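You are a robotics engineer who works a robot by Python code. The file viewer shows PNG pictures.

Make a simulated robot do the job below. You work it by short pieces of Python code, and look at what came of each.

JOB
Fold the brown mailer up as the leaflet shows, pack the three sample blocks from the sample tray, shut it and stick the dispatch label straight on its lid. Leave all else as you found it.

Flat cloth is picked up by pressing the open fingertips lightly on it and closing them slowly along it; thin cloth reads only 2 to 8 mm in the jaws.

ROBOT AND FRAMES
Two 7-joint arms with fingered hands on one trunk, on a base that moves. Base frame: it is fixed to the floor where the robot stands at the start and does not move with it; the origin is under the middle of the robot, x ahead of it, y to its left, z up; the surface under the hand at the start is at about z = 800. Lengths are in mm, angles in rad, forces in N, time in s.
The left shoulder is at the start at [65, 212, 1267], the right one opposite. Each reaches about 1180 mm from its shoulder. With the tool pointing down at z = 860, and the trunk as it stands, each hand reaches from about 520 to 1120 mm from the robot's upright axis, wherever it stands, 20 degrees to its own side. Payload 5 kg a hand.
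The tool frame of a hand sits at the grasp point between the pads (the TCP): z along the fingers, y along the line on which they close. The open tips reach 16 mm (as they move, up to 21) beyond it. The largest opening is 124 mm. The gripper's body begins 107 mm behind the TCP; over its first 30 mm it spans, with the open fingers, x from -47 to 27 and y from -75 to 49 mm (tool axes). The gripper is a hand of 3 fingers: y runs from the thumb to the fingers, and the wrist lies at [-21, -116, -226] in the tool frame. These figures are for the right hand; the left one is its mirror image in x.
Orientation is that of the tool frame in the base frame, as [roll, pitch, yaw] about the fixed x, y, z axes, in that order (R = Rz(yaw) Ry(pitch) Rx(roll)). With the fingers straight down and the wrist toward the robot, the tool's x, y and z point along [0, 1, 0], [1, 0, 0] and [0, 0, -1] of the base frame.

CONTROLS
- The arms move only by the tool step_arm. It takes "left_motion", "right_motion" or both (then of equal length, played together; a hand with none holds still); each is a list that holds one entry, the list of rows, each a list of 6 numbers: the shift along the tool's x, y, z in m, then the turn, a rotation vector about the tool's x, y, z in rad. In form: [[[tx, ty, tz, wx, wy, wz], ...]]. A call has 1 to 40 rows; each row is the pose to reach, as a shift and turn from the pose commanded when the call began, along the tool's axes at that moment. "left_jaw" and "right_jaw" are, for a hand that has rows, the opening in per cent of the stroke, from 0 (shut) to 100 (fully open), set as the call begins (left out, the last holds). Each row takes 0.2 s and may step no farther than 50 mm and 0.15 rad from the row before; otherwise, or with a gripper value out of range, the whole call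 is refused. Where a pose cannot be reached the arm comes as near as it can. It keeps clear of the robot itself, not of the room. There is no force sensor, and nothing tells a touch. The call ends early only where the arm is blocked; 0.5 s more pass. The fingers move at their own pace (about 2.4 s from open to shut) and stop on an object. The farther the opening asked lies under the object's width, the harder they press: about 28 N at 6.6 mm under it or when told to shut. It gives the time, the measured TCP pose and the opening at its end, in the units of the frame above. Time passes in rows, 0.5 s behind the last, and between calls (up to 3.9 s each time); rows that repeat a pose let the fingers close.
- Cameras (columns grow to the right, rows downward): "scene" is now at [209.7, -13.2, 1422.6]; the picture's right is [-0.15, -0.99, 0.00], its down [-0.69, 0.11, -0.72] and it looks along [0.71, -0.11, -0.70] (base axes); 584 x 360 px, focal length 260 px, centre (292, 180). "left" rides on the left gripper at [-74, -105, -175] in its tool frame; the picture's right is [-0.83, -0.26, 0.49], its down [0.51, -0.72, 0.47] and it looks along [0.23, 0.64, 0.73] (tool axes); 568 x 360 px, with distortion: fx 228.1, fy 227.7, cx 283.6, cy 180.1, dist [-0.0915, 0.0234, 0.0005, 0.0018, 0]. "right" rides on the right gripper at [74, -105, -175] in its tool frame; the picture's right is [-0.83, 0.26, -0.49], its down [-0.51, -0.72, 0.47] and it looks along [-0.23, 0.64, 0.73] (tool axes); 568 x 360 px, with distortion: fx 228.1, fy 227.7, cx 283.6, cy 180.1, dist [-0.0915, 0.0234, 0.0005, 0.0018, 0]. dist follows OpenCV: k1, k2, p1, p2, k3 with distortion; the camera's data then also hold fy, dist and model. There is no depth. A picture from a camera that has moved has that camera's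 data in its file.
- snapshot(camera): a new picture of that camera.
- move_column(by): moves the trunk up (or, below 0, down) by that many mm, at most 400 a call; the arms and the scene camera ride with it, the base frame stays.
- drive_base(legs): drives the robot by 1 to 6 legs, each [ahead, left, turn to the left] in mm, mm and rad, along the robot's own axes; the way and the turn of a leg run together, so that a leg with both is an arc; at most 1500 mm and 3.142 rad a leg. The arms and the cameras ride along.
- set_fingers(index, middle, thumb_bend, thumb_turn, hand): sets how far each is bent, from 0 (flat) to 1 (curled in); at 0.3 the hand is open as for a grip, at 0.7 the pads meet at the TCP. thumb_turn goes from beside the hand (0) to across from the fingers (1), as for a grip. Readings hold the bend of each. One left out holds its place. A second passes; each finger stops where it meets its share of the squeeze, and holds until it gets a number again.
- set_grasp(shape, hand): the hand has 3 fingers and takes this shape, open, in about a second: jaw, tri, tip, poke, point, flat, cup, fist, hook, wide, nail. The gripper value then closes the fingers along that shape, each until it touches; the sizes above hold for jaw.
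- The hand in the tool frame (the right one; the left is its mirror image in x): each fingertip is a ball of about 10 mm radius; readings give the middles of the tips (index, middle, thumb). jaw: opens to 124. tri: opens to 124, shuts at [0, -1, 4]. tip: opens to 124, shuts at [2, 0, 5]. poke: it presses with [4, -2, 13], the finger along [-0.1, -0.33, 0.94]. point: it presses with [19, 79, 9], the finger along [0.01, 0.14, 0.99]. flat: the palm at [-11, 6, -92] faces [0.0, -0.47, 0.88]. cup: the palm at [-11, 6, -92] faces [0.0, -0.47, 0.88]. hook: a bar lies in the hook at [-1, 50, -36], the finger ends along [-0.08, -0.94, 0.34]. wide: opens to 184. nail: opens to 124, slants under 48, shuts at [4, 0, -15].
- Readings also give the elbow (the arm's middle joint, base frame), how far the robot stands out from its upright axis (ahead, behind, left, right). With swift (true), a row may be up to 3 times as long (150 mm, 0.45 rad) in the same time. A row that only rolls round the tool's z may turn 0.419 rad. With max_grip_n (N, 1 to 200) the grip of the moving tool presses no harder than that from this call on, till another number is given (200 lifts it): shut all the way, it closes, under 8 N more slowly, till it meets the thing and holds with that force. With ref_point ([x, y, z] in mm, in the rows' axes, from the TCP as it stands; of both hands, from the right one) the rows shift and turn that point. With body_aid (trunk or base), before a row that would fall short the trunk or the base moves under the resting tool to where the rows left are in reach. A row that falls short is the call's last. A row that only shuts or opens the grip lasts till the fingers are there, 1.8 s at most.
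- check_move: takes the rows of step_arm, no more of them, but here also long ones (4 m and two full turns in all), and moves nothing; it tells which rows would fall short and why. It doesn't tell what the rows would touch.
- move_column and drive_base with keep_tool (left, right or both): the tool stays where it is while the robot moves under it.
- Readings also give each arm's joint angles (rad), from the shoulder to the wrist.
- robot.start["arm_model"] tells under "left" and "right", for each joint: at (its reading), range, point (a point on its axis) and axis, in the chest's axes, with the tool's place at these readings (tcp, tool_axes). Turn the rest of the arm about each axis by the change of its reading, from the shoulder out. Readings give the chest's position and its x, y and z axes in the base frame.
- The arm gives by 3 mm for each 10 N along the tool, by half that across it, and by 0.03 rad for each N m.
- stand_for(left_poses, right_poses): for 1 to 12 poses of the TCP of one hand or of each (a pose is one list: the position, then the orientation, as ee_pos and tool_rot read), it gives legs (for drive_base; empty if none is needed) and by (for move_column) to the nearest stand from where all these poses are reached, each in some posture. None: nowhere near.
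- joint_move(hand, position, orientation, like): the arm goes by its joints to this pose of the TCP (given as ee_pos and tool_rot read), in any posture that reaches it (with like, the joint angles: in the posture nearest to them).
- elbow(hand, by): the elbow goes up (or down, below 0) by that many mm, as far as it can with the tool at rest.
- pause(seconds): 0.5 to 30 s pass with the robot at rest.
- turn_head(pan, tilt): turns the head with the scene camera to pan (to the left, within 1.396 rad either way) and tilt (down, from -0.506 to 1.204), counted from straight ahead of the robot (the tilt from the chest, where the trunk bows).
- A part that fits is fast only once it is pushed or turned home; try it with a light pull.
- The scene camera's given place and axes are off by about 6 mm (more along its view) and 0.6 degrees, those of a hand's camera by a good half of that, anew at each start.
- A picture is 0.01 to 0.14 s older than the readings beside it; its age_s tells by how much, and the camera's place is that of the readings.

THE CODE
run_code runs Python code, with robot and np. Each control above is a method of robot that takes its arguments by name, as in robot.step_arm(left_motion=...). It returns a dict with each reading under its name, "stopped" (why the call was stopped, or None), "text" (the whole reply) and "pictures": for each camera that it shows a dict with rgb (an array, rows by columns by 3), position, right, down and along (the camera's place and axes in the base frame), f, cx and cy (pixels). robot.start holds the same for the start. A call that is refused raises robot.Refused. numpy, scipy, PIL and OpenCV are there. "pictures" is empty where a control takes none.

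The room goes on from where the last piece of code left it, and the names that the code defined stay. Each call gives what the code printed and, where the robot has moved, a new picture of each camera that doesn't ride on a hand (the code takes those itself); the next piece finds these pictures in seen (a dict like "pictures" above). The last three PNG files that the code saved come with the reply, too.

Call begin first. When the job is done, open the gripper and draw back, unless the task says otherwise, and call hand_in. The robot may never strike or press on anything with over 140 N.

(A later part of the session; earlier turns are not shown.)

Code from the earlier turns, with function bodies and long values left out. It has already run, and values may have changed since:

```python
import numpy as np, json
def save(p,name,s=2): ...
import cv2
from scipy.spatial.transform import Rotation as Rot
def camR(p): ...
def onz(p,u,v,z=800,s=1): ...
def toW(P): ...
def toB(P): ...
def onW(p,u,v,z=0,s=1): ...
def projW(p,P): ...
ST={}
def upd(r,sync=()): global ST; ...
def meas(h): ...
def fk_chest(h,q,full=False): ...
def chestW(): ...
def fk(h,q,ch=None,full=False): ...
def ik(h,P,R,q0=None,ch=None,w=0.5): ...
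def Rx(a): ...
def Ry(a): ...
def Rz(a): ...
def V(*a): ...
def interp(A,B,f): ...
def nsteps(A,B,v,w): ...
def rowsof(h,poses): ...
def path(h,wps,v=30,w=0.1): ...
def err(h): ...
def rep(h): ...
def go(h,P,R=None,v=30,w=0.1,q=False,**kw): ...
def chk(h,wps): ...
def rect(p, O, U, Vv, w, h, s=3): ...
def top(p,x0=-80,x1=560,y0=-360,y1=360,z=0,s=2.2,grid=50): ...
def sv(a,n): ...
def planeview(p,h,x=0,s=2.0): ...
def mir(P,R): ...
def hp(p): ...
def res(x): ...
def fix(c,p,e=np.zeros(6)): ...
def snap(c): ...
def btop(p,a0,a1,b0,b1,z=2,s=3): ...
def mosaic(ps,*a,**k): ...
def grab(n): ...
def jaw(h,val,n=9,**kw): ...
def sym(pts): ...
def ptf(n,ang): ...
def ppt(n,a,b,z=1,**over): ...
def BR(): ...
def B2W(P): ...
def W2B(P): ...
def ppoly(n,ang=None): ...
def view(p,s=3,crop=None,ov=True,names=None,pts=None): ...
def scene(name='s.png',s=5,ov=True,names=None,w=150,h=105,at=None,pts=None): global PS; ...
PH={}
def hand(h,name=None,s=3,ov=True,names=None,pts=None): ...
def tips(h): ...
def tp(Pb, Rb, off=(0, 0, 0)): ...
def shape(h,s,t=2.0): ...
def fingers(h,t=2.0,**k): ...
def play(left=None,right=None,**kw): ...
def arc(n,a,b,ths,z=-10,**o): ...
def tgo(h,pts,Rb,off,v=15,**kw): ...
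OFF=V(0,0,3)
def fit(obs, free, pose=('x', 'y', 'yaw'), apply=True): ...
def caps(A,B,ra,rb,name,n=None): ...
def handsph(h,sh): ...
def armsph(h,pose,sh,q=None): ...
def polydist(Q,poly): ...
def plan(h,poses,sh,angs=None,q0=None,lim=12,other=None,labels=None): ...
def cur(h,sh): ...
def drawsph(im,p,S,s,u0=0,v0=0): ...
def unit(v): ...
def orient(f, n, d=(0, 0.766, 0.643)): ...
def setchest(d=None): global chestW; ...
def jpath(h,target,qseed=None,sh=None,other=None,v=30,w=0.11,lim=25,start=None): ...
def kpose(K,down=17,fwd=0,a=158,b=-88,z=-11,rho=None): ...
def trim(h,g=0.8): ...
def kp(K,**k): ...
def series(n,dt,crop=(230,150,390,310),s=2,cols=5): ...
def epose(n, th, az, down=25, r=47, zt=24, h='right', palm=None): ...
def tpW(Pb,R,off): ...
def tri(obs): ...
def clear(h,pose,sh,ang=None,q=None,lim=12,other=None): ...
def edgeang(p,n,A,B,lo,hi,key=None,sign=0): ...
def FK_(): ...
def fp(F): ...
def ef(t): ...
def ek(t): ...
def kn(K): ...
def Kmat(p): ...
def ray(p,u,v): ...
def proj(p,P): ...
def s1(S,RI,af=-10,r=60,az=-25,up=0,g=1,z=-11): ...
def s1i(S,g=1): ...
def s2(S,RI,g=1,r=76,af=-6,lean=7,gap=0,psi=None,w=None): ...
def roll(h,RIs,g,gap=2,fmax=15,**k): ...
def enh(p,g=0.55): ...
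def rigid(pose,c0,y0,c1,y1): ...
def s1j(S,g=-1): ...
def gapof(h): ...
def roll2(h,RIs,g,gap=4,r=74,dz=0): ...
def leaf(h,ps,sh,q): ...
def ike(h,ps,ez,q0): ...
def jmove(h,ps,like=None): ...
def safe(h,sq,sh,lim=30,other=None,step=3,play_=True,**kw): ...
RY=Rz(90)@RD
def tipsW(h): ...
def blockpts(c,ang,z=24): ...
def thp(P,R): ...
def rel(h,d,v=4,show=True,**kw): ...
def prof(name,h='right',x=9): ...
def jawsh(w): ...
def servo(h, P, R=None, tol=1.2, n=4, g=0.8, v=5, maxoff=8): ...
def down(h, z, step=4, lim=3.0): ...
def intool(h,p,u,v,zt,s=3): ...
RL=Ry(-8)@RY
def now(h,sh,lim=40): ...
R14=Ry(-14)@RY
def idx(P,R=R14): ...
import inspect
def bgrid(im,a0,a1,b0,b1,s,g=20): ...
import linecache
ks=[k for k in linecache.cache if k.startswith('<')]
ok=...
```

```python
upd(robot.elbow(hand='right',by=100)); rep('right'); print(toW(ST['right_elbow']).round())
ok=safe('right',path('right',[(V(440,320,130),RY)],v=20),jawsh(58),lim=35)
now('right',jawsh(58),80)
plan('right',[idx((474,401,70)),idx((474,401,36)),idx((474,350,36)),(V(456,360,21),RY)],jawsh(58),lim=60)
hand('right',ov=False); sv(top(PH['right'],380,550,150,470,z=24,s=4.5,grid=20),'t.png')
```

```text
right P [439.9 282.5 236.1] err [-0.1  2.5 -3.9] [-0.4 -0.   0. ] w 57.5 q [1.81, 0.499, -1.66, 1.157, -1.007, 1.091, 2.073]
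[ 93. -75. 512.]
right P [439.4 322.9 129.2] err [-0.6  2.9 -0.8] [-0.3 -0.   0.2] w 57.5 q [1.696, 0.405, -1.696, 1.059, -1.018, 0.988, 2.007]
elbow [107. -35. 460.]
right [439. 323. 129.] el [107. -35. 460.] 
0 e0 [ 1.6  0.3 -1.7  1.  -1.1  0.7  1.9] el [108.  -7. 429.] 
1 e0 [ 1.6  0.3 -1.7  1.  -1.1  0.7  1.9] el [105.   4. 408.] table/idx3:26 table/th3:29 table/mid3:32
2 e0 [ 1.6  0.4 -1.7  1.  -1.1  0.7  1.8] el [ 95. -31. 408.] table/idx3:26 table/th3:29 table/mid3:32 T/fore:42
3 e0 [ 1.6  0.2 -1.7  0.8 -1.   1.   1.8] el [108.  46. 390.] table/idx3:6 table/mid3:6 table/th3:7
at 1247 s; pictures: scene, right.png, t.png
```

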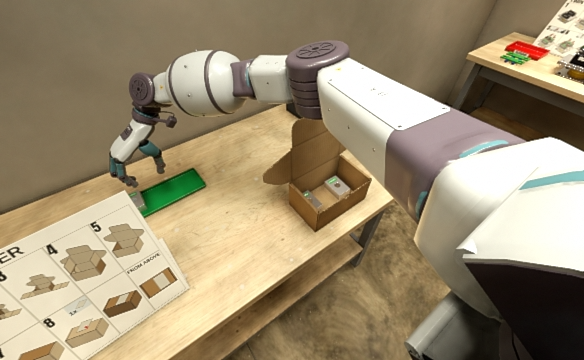

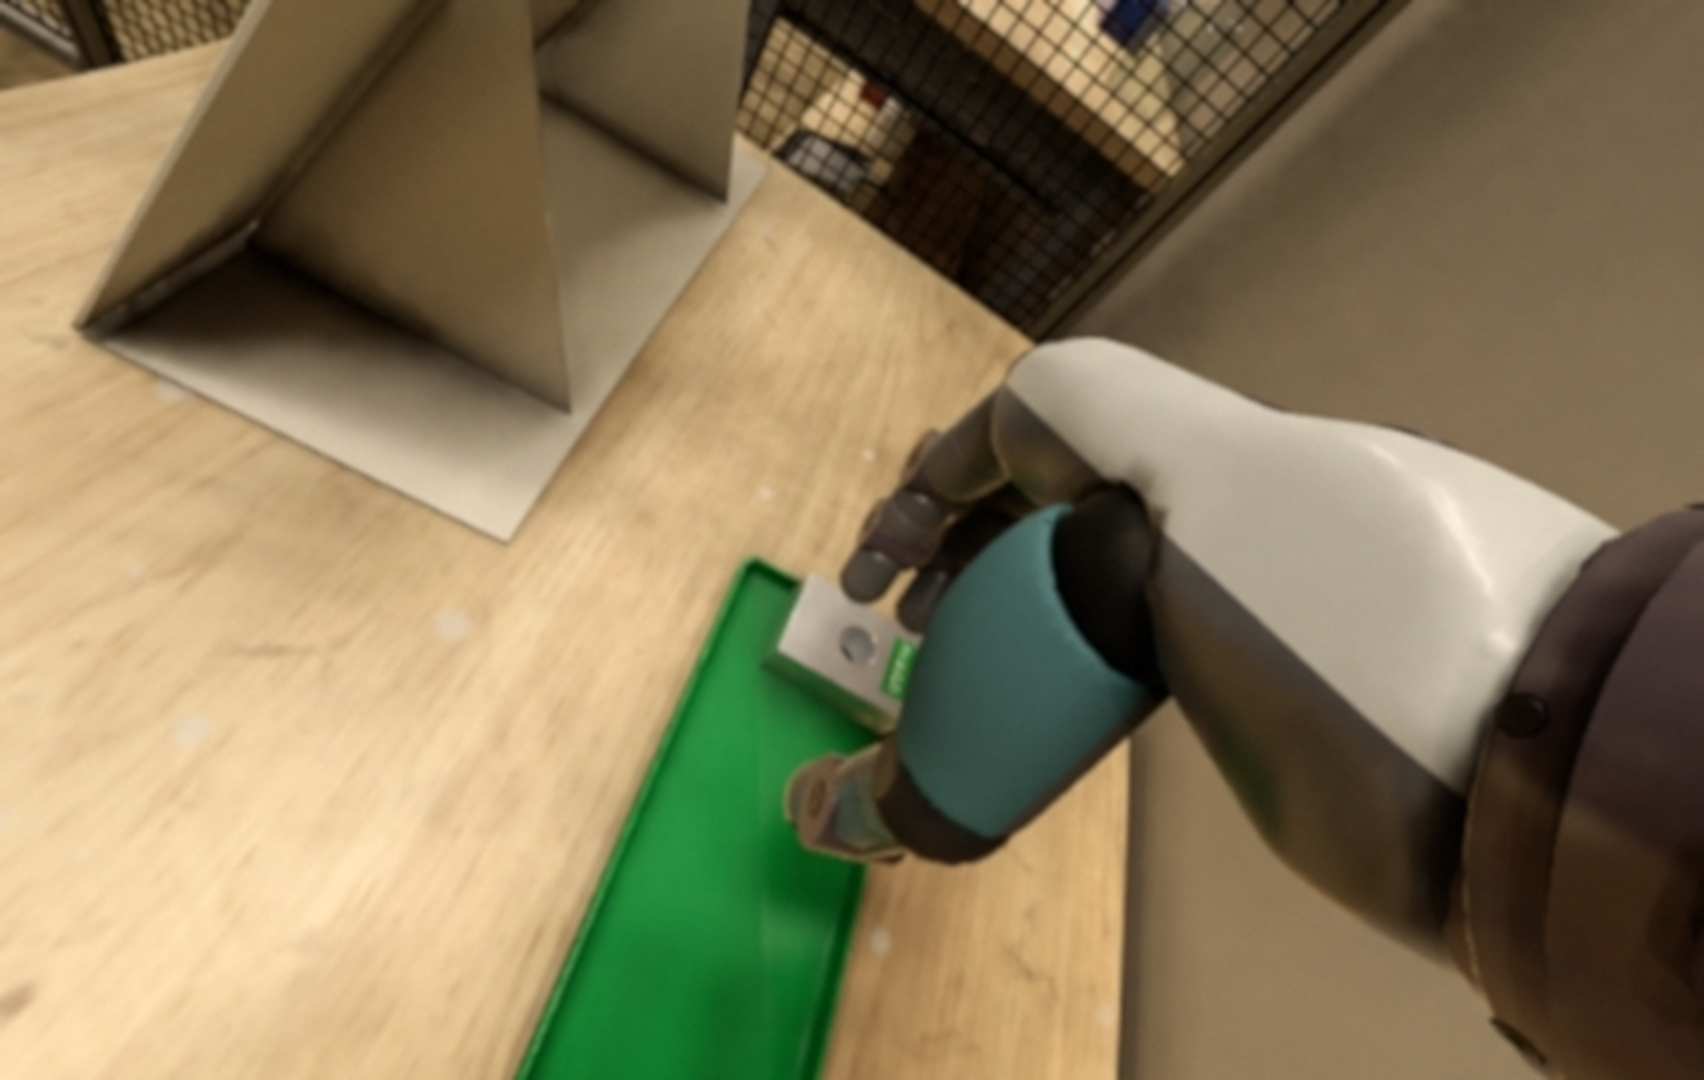

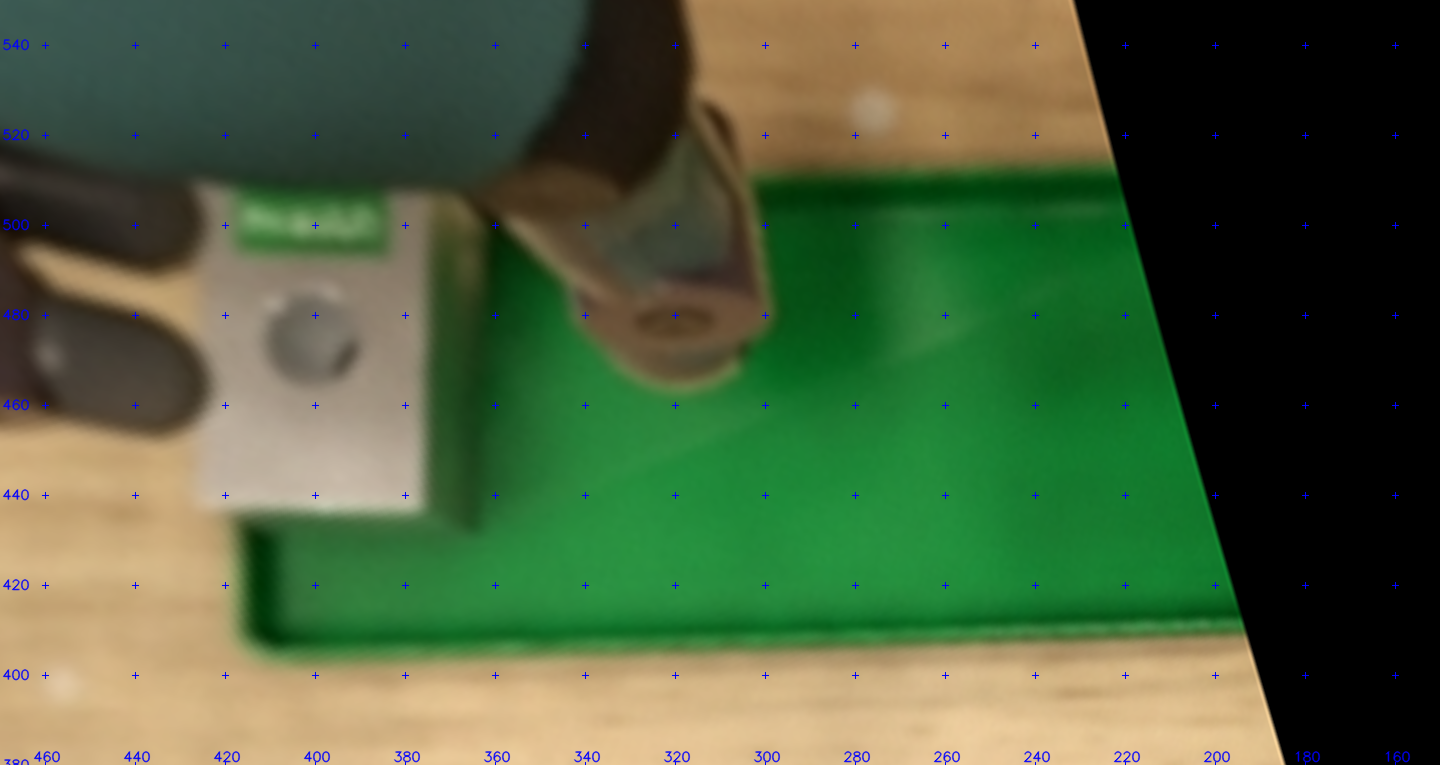

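```python
ok=safe('right',path('right',[idx((474.5,401,70))],v=15),jawsh(58),lim=30)
if ok:
    servo('right',idx((474.5,401,48))[0],R14); print(tipsW('right'))
    down('right',idx((474.5,401,28))[0][2],step=3,lim=3); print(tipsW('right'),err('right'))
    now('right',jawsh(58),50)
    for i in range(3): rel('right',(-3,-19,0),4)
    now('right',jawsh(58),50)
    rel('right',(0,0,20),6); go('right',V(435,300,130),RY,v=15,w=0.08)
hand('right',ov=False); sv(top(PH['right'],380,550,150,470,z=24,s=4.5,grid=20),'t.png')
```

```text
right P [480.9 366.1  76.5] err [-0.6  2.8  0. ] [-0.6  0.1 -0.1] w 57.5 q [1.642, 0.335, -1.721, 1.031, -1.152, 0.735, 1.951]
elbow [107.  -4. 431.]
right servo e [-0.  -0.3  0.4] off [ 1.2 -3.2  1. ]
[[474.1 401.4  47.3]
 [498.2 402.1  53.8]
 [482.4 323.8  51.4]]
contact at [480.6 363.6  41.3] lag 4.4
[[473.3 401.3  34.5]
 [496.4 401.5  41. ]
 [481.6 324.5  37.4]] (array([-2.1,  3.5,  3.8]), array([ 0.1, -0.3, -0.1]))
right [481. 364.  41.] el [105.   4. 400.] 
right [[472.4, 384.9, 34.8], [495.7, 382.9, 39.9], [479.9, 306.2, 37.4]] err [-0.8  4.2  4. ]
right [[468.5, 363.4, 35.7], [492.6, 362.2, 41.2], [476.5, 286.3, 38.2]] err [-1.1  3.2  4.7]
right [[463.8, 346.0, 35.6], [487.7, 346.9, 42.0], [471.9, 268.9, 38.4]] err [-2.8  4.8  4.8]
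right [471. 308.  42.] el [ 91. -44. 410.] T/fore:38
right [[465.3, 340.9, 49.4], [489.8, 341.6, 55.9], [473.9, 263.5, 53.4]] err [-0.8 -0.5 -0.7]
right P [434.3 302.6 128.4] err [-0.7  2.6 -1.6] [-0.4  0.3  0.1] w 56.6 q [1.691, 0.443, -1.686, 1.091, -1.026, 0.993, 2.004]
at 1261 s; pictures: scene, right.png, t.png
```

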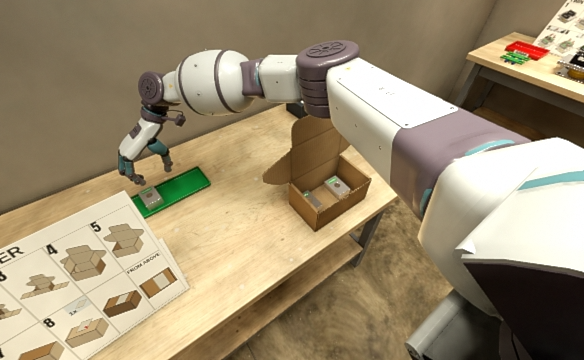

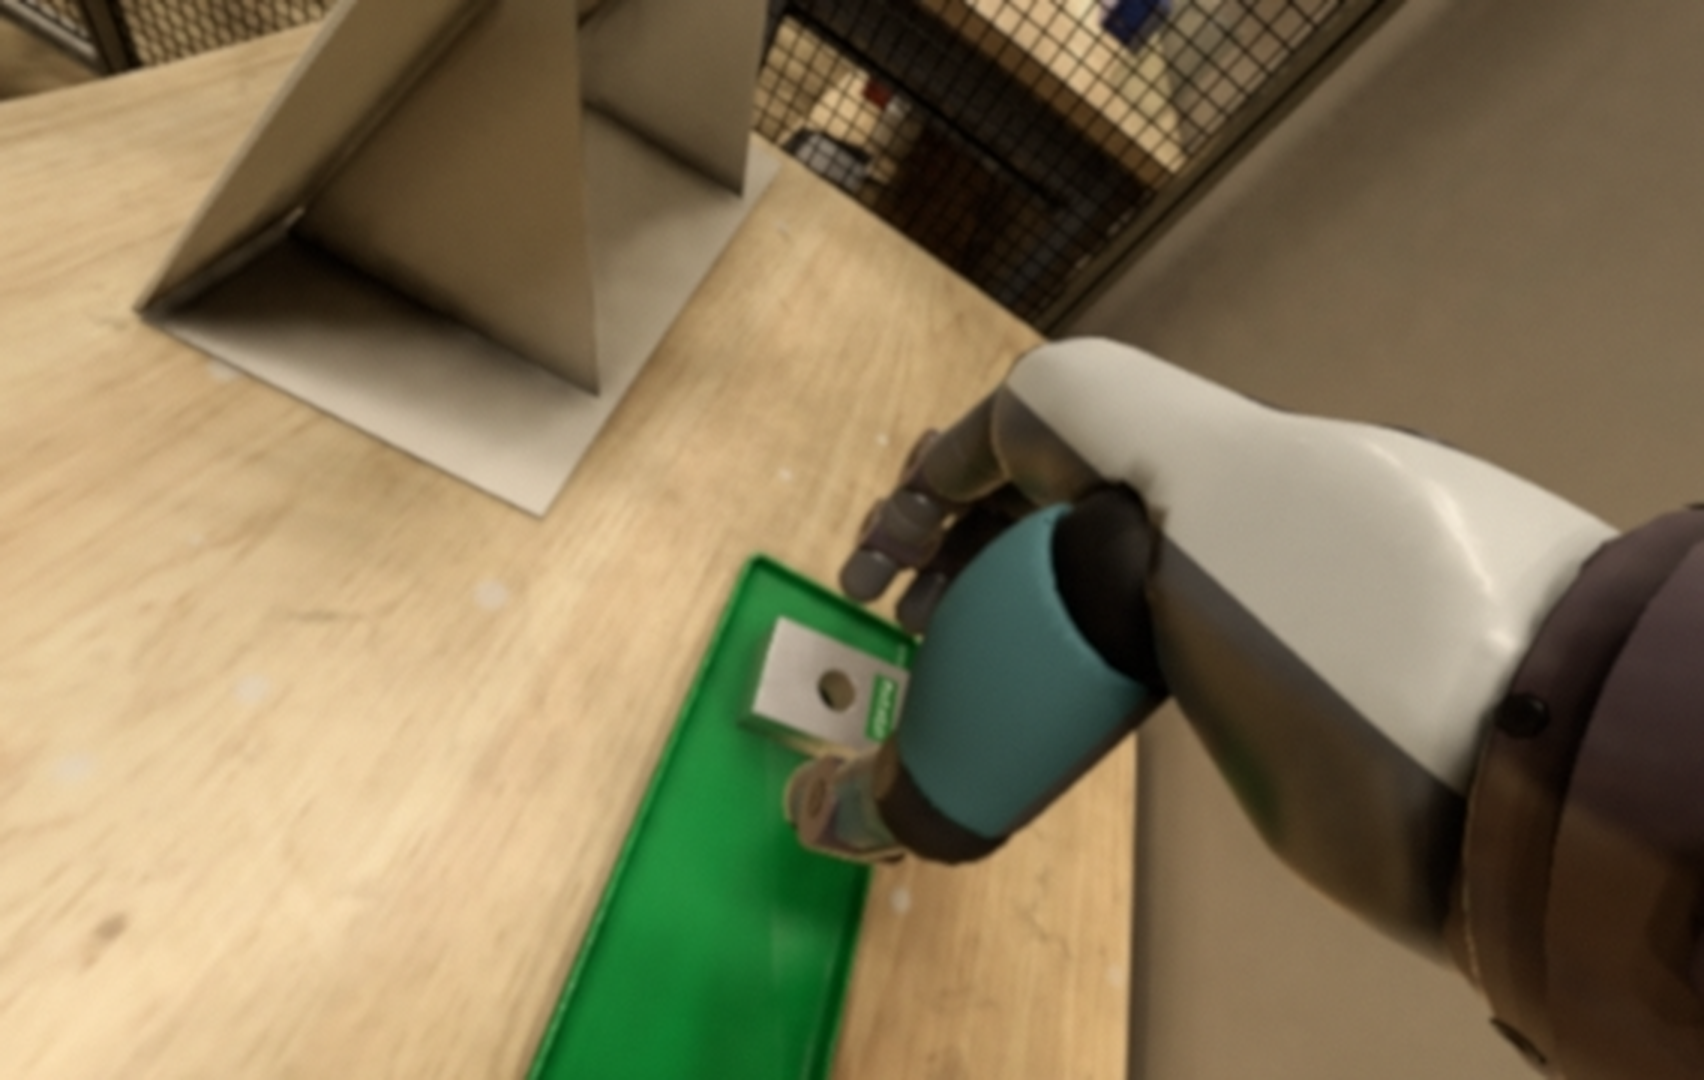

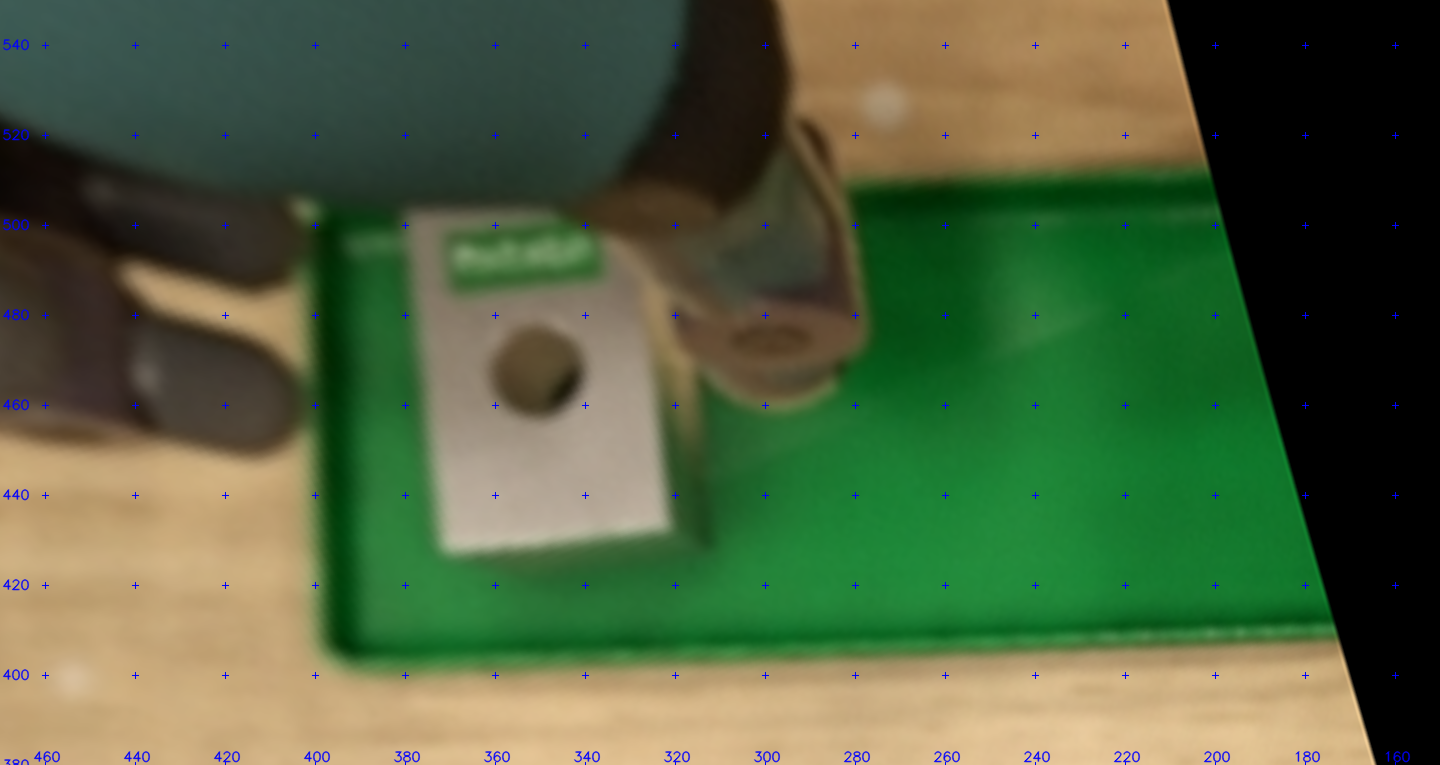

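```python
q0=np.array([1.2,1.5,-1.3,1.85,-1,1,1.5])
for ln in (0,-4,-8):
    R=Ry(-ln)@RY
    print(ln); plan('right',[tp(V(-41,-1,z),R) for z in (120,70,21)],jawsh(58),lim=15,q0=q0)
print(OFF.keys() if isinstance(OFF,dict) else OFF); print(jawsh(58))
```

```text
0
0 e0 [ 1.2  1.5 -1.3  1.9 -1.   1.   1.6] el [-294. -362.  512.] F/idx3:13
1 e0 [ 1.1  1.5 -1.4  1.8 -1.   1.   1.6] el [-279. -359.  495.] F/idx2:7 F/th2:13
2 e0 [ 1.1  1.4 -1.4  1.8 -1.   0.9  1.5] el [-264. -354.  475.] F/th1:2 F/idx1:4 base/idx3:4 base/mid3:4 base/th3:5 table/idx3:6 table/mid3:6 table/th3:7
-4
0 e0 [ 1.2  1.5 -1.3  1.9 -1.   1.1  1.7] el [-281. -360.  504.] F/idx3:13
1 e0 [ 1.2  1.5 -1.3  1.8 -1.   1.   1.6] el [-267. -356.  486.] F/idx3:8 F/th3:15
2 e0 [ 1.1  1.4 -1.4  1.7 -1.   1.   1.6] el [-253. -351.  466.] base/mid3:3 base/idx3:5 base/th3:5 table/mid3:5 F/idx3:6 table/idx3:7 table/th3:7 F/th1:8
-8
0 e0 [ 1.2  1.5 -1.3  1.8 -1.   1.2  1.7] el [-269. -357.  495.] F/idx3:13
1 e0 [ 1.2  1.4 -1.3  1.8 -1.   1.1  1.7] el [-255. -353.  478.] F/idx3:8 T/wrist:11
2 e0 [ 1.1  1.4 -1.4  1.7 -1.   1.1  1.6] el [-242. -348.  458.] base/mid3:2 table/mid3:4 base/th3:5 F/idx3:6 base/idx3:6 table/th3:7 table/idx3:8 L/wrist:9 Wr/wrist:9 T/wrist:10 F/th3:14
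[0. 0. 3.]
([(np.float64(10.46774193548387), np.float64(50.50561052579721), np.float64(-39.46774193548387)), (np.float64(9.46774193548387), np.float64(46.87857403647003), np.float64(-10.46774193548387)), (np.float64(8.46774193548387), np.float64(38.53225806451613), np.float64(4.532258064516129))], [(np.float64(-16.0), np.float64(63.88963220570507), np.float64(-43.08064516129032)), (np.float64(-16.0), np.float64(51.119969857566815), np.float64(-11.274193548387096)), (np.float64(-16.0), np.float64(38.99999999999999), np.float64(5.0))], [(np.float64(3.0), np.float64(-52.42496536450689), np.float64(-58.93548387096774)), (np.float64(1.0), np.float64(-52.535333158801826), np.float64(-17.87096774193548)), (np.float64(0.0), np.float64(-39.53225806451612), np.float64(3.064516129032258))])
at 1261 s; pictures: none, as the robot has not moved
```

```python
RM=Ry(3)@RY; Rq=Rz(6)@RM; Pq=V(467.5,351,0)+Rz(6)@V(-21,0,0)
jaw('right',50,n=3)
plan('right',[(Pq+V(0,0,90),Rq),(Pq+V(0,0,21),Rq)],jawsh(62),lim=50)
ok=safe('right',path('right',[(Pq+V(0,0,90),Rq),(Pq+V(0,0,52),Rq)],v=12,w=0.06),jawsh(62),lim=25)
if ok:
    servo('right',Pq+V(0,0,42),Rq); print(tipsW('right')); hand('right','r1.png',ov=False)
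    down('right',20.5,step=4,lim=3.5); print(tipsW('right'),err('right'))
    if meas('right')[0][2]<25:
        print(jaw('right',0,n=6,max_grip_n=24),ST['right_fingertips'],err('right')); ZG=meas('right')[0][2]; print(meas('right')[0])
        rel('right',(0,0,10),3); rel('right',(0,0,60),10); print(ST['right_grip_width'])
hand('right',ov=False)
```

```text
0 e0 [ 1.6  0.3 -1.7  0.8 -1.   1.1  1.8] el [115.  32. 427.] 
1 e0 [ 1.5  0.2 -1.6  0.7 -1.   1.1  1.7] el [109.  65. 388.] table/mid3:5 table/idx3:7 table/th3:7
right P [445.6 349.9  50.2] err [-1.   1.1 -1.8] [-0.5  0.3 -0.4] w 60.0 q [1.583, 0.225, -1.655, 0.74, -0.979, 1.115, 1.789]
elbow [114.  51. 404.]
right servo e [-0.2  0.2  0.2] off [ 1.  -1.1  1.8]
[[433.5 388.   37.1]
 [458.4 390.2  35.1]
 [450.1 308.4  38.2]]
[[433.1 390.5  16. ]
 [458.  392.8  14. ]
 [449.9 311.   16.7]] (array([-1.5,  3.8, -0.4]), array([-0.2,  0.2, -0.2]))
40.7 [[8.9, 27.9, 5.2], [-16.9, 28.5, 4.1], [0.0, -36.4, 3.4]] (array([-1.8,  3.8, -0.9]), array([-0.3,  0.2, -0.2]))
[445.8 351.5  20.4]
right [[434.7, 376.5, 24.5], [460.2, 379.0, 23.3], [450.1, 313.4, 26.3]] err [-1.   2.  -1.9]
right [[434.2, 376.5, 85.1], [459.6, 379.0, 84.0], [449.5, 313.4, 86.8]] err [-1.6  2.  -1.3]
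40.1
at 1275 s; pictures: scene, r1.png, right.png
```

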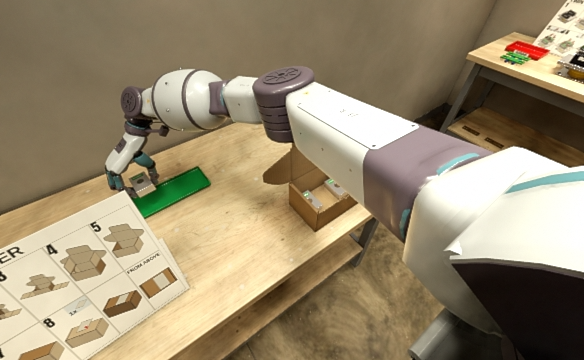

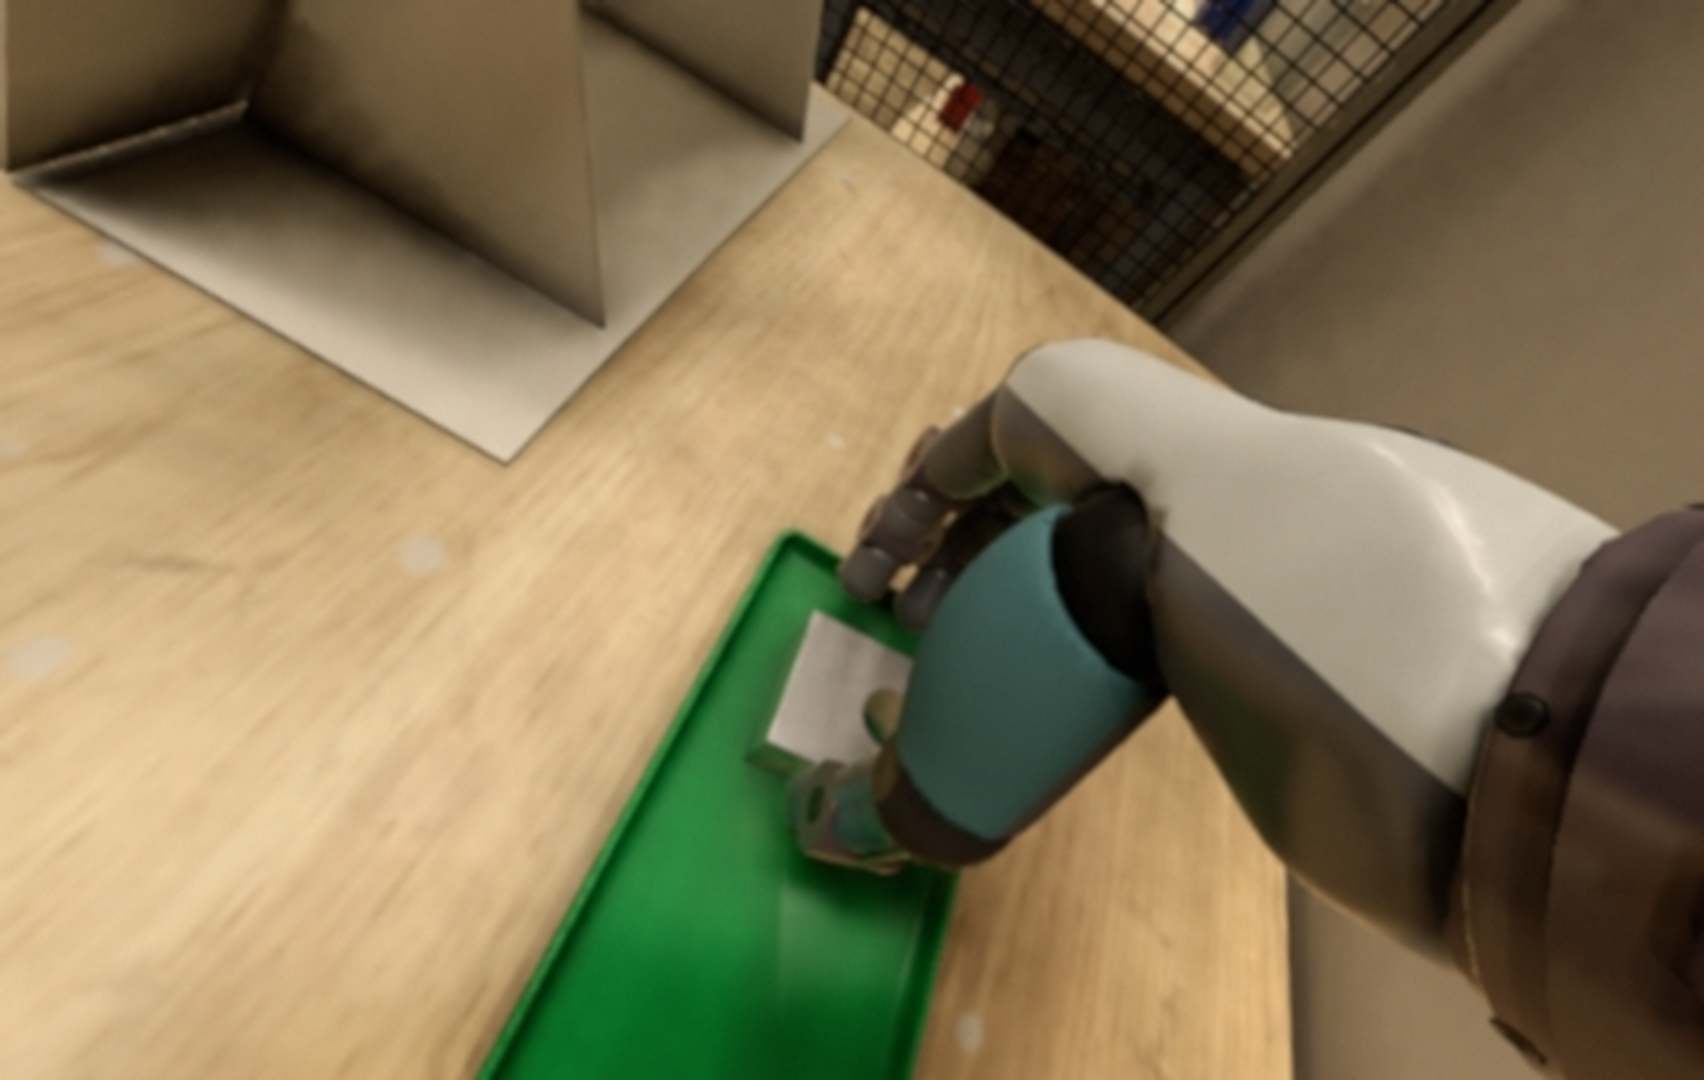

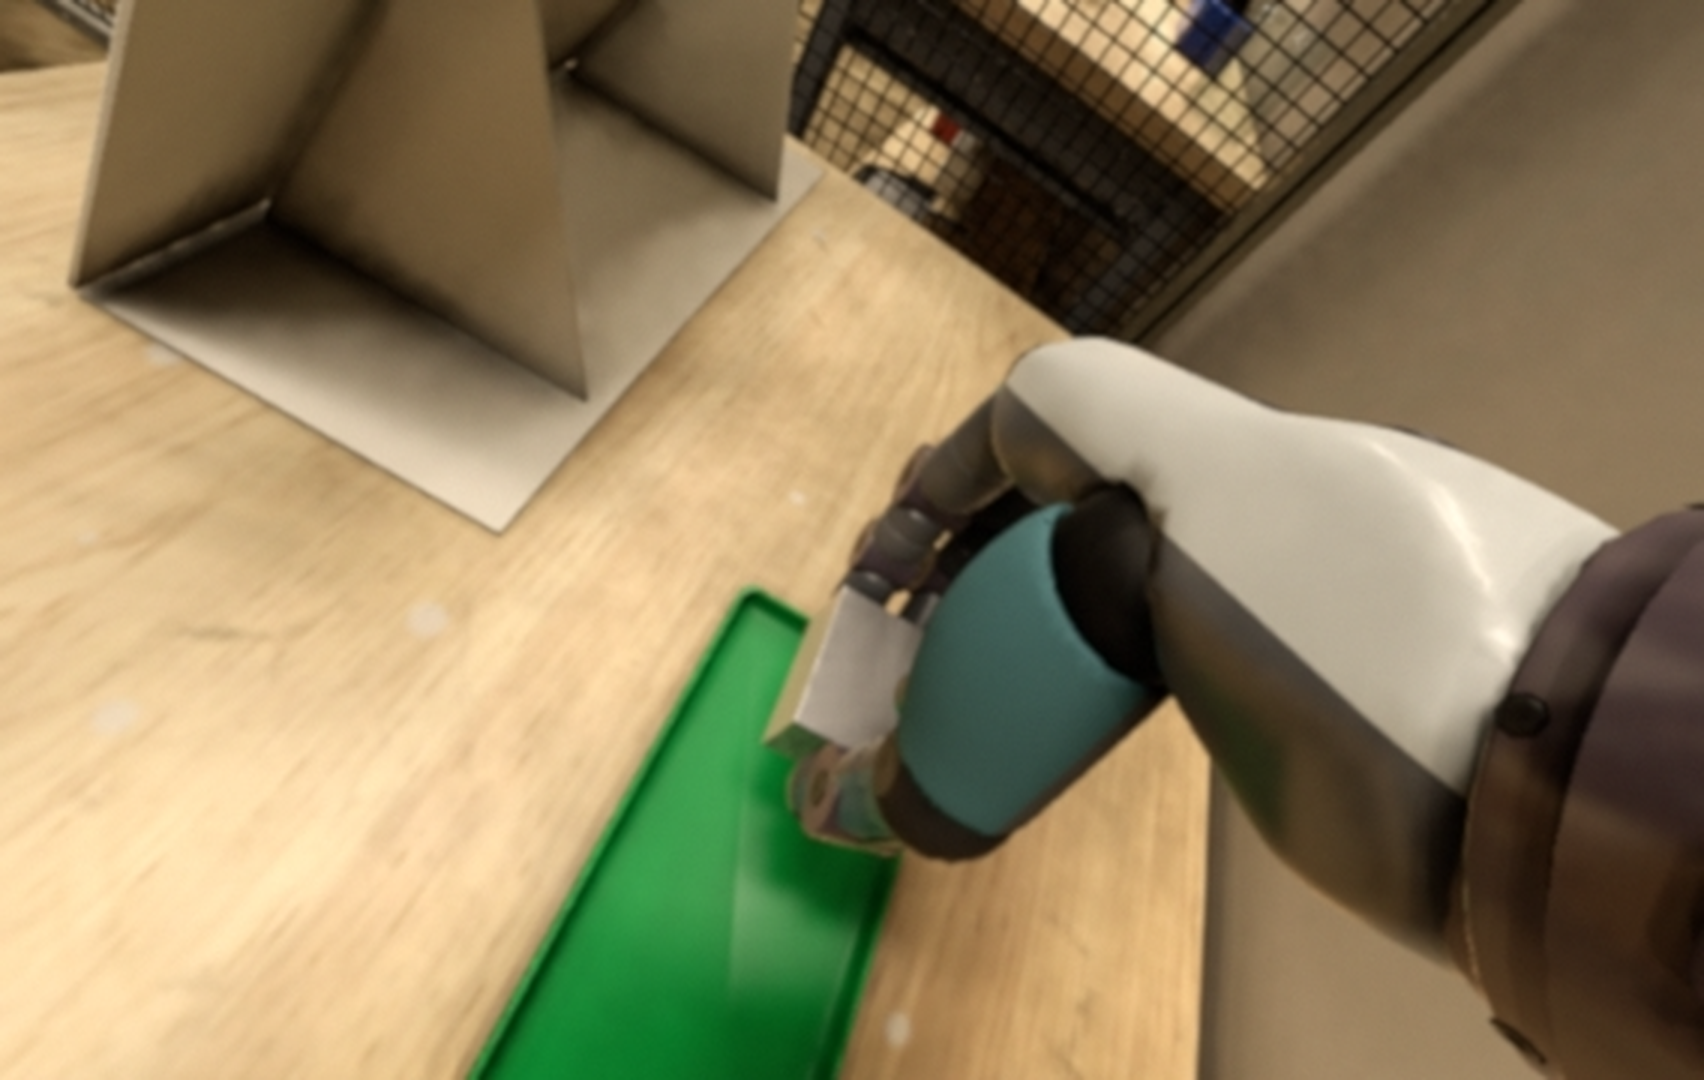

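```python
p=PH['right']
im=view(p,10,(240,180,330,270),False,None,None); 
P,R=meas('right')
def blockpts(c,Rb):
    return np.array([c+Rb@V(x,y,z) for x in (-37.5,37.5) for y in (-25.5,25.5) for z in (-11,11)])
# expected if it did not turn
c=P+R@(Rq.T@(V(467.5,351,13)-V(445.8,351.5,20.4)))+R@V(0,-4,0); Rb=R@Rq.T@Rz(6)
pts=blockpts(c,Rb); uv=projW(p,pts)
im=np.ascontiguousarray(im)
for (u,v) in uv: cv2.circle(im,(int((u+0.5-240)*10),int((v+0.5-180)*10)),4,(255,0,0),-1)
sv(im,'t.png'); print(uv.round(1))
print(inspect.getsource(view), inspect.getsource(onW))
```

```text
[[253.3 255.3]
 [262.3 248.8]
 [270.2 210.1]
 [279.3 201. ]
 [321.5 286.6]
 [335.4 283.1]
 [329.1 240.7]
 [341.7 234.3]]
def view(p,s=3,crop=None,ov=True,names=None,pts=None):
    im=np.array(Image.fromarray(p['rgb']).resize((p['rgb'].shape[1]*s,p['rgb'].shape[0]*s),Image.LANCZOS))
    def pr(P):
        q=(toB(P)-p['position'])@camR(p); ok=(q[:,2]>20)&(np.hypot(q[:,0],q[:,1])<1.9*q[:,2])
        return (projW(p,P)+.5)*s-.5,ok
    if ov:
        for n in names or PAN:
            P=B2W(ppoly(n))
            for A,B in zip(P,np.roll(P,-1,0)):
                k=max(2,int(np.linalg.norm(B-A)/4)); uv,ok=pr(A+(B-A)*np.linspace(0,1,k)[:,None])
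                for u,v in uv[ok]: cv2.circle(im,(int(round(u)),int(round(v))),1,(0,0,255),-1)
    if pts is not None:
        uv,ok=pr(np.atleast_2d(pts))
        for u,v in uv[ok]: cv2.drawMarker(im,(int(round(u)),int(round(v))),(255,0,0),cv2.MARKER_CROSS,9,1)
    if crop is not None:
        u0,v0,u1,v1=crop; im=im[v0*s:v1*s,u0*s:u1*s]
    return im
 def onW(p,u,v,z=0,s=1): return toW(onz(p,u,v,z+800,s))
at 1275 s; pictures: t.png
```

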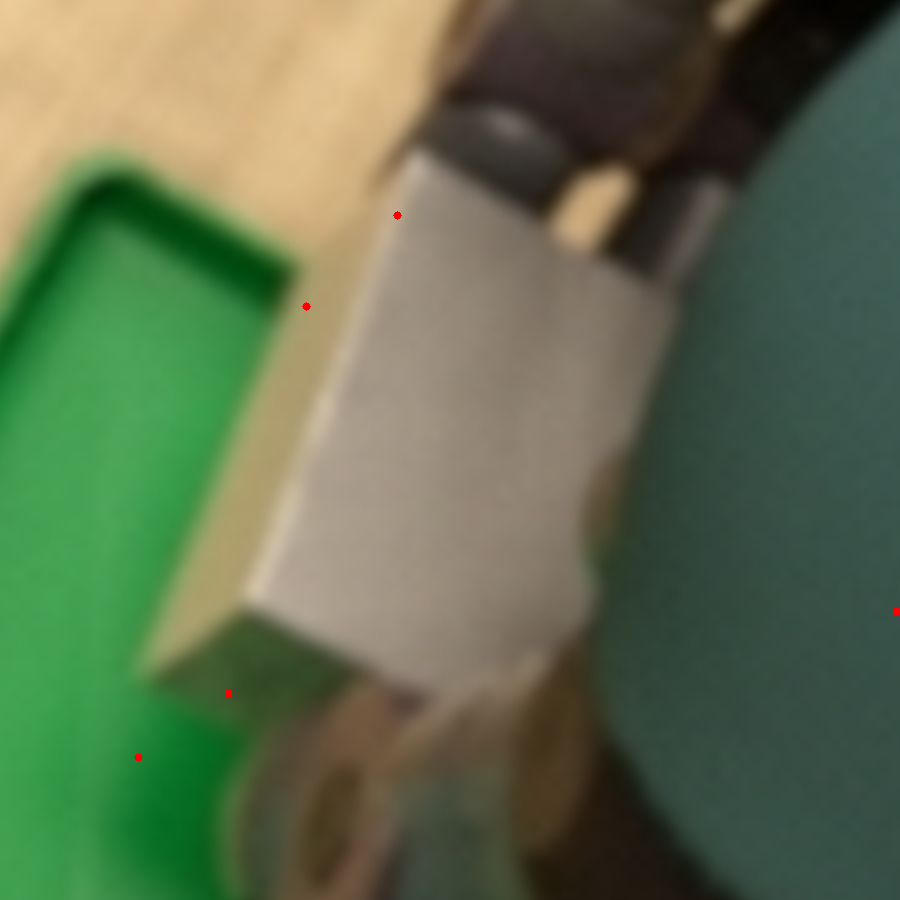

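```python
from scipy.optimize import least_squares
def uvc(x,y): return np.array([240+x/10-0.5,180+y/10-0.5])
c0=P+R@(Rq.T@(V(467.5,351,13)-V(445.8,351.5,20.4))); Rb0=R@Rq.T@Rz(6)
def model(x): return c0+Rb0@x[:3], Rb0@Rot.from_rotvec(np.radians(x[3:])).as_matrix()
def pr(x,q):
    c,Rb=model(x); return projW(p,c+np.atleast_2d(q)@Rb.T)
def ld(x,A,B,u):
    q=pr(x,np.array([A+(B-A)*t for t in np.linspace(0,1,200)])); return np.linalg.norm(q-u,axis=1).min()
def res(x):
    r=list(pr(x,V(-37.5,25.5,11))[0]-uvc(420,148))+list(pr(x,V(-37.5,-25.5,11))[0]-uvc(245,600))+list(pr(x,V(-37.5,-25.5,-11))[0]-uvc(143,680))
    r+=[ld(x,V(-37.5,25.5,11),V(37.5,25.5,11),uvc(650,283)),ld(x,V(-37.5,-25.5,11),V(37.5,-25.5,11),uvc(400,688)),ld(x,V(-37.5,-25.5,-11),V(-37.5,25.5,-11),uvc(290,330))]
    r+=[np.linalg.norm(pr(x,np.array([[10*np.cos(t),10*np.sin(t),11] for t in np.linspace(2,4.3,200)]))-uvc(583,515),axis=1).min()]
    return r+list(x*np.array([.05,.05,.05,.05,.02,.1]))
s=least_squares(res,np.zeros(6),diff_step=None,x_scale=1.0); print(s.x.round(1),np.round(s.fun,1))
c,Rb=model(s.x); print('corners rel TCP (W axes, derotated)',((blockpts(c,Rb)-P)@Rz(6)).round(1))
scene('s.png',8,ov=False,w=60,h=45,at=W2B(P))
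```

```text
[-2.1  0.4  3.2 -1.3  1.1 -1.7] [-0.1  0.1 -0.3  0.2  0.2 -0.3  0.2  0.1  0.3  0.5 -0.1  0.   0.2 -0.1  0.  -0.2]
corners rel TCP (W axes, derotated) [[-19.3 -26.9 -13.7]
 [-18.7 -26.3   8.3]
 [-17.5  24.  -15.2]
 [-16.9  24.6   6.8]
 [ 55.6 -29.6 -15.4]
 [ 56.2 -29.    6.6]
 [ 57.5  21.3 -16.9]
 [ 58.   21.9   5.1]]
at 1275 s; pictures: s.png
```

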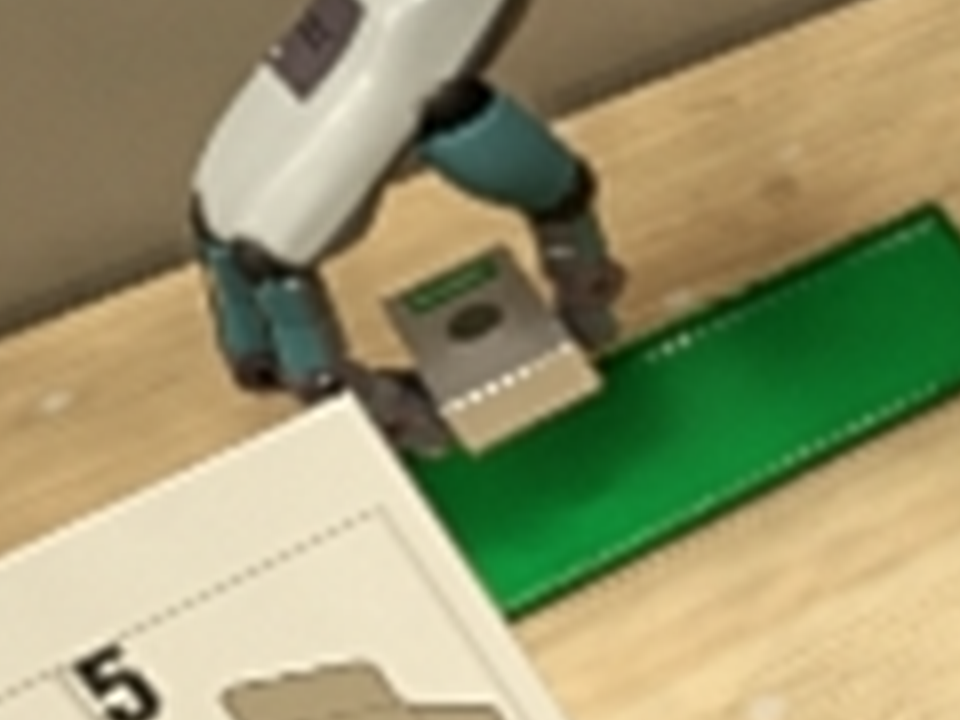

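```python
RM2=Rz(1.7)@RM
ok=safe('right',path('right',[(V(440,290,220),RY),(V(300,215,250),RY),(V(150,200,250),RY)],v=22),jawsh(50),lim=28,other=cur('left','shut'))
print(ST['right_grip_width'])
if ok: ok=safe('right',path('right',[(V(70,150,235),RY),tp(V(-48,60,200),RY),tp(V(-42,1,150),RM2)],v=20),jawsh(50),lim=8,other=cur('left','shut'))
print(ST['right_grip_width'])
hand('right'); sv(bgrid(btop(PH['right'],-80,80,-120,120,z=24,s=5),-80,80,-120,120,5),'t.png')
```

```text
right P [150.8 203.  250. ] err [0.8 3.  0. ] [-0.3  0.1  0.1] w 40.1 q [1.92, 1.042, -1.789, 2.1, -1.237, 0.876, 2.475]
elbow [ -68. -275.  543.]
40.1
right P [  72.8 -115.4  151.7] err [-2.2  3.6  1.7] [-0.3 -0.  -0.2] w 39.7 q [1.726, 1.538, -1.787, 1.909, -1.011, 1.131, 1.702]
elbow [-287. -362.  521.]
39.7
at 1284 s; pictures: scene, right.png, t.png
```

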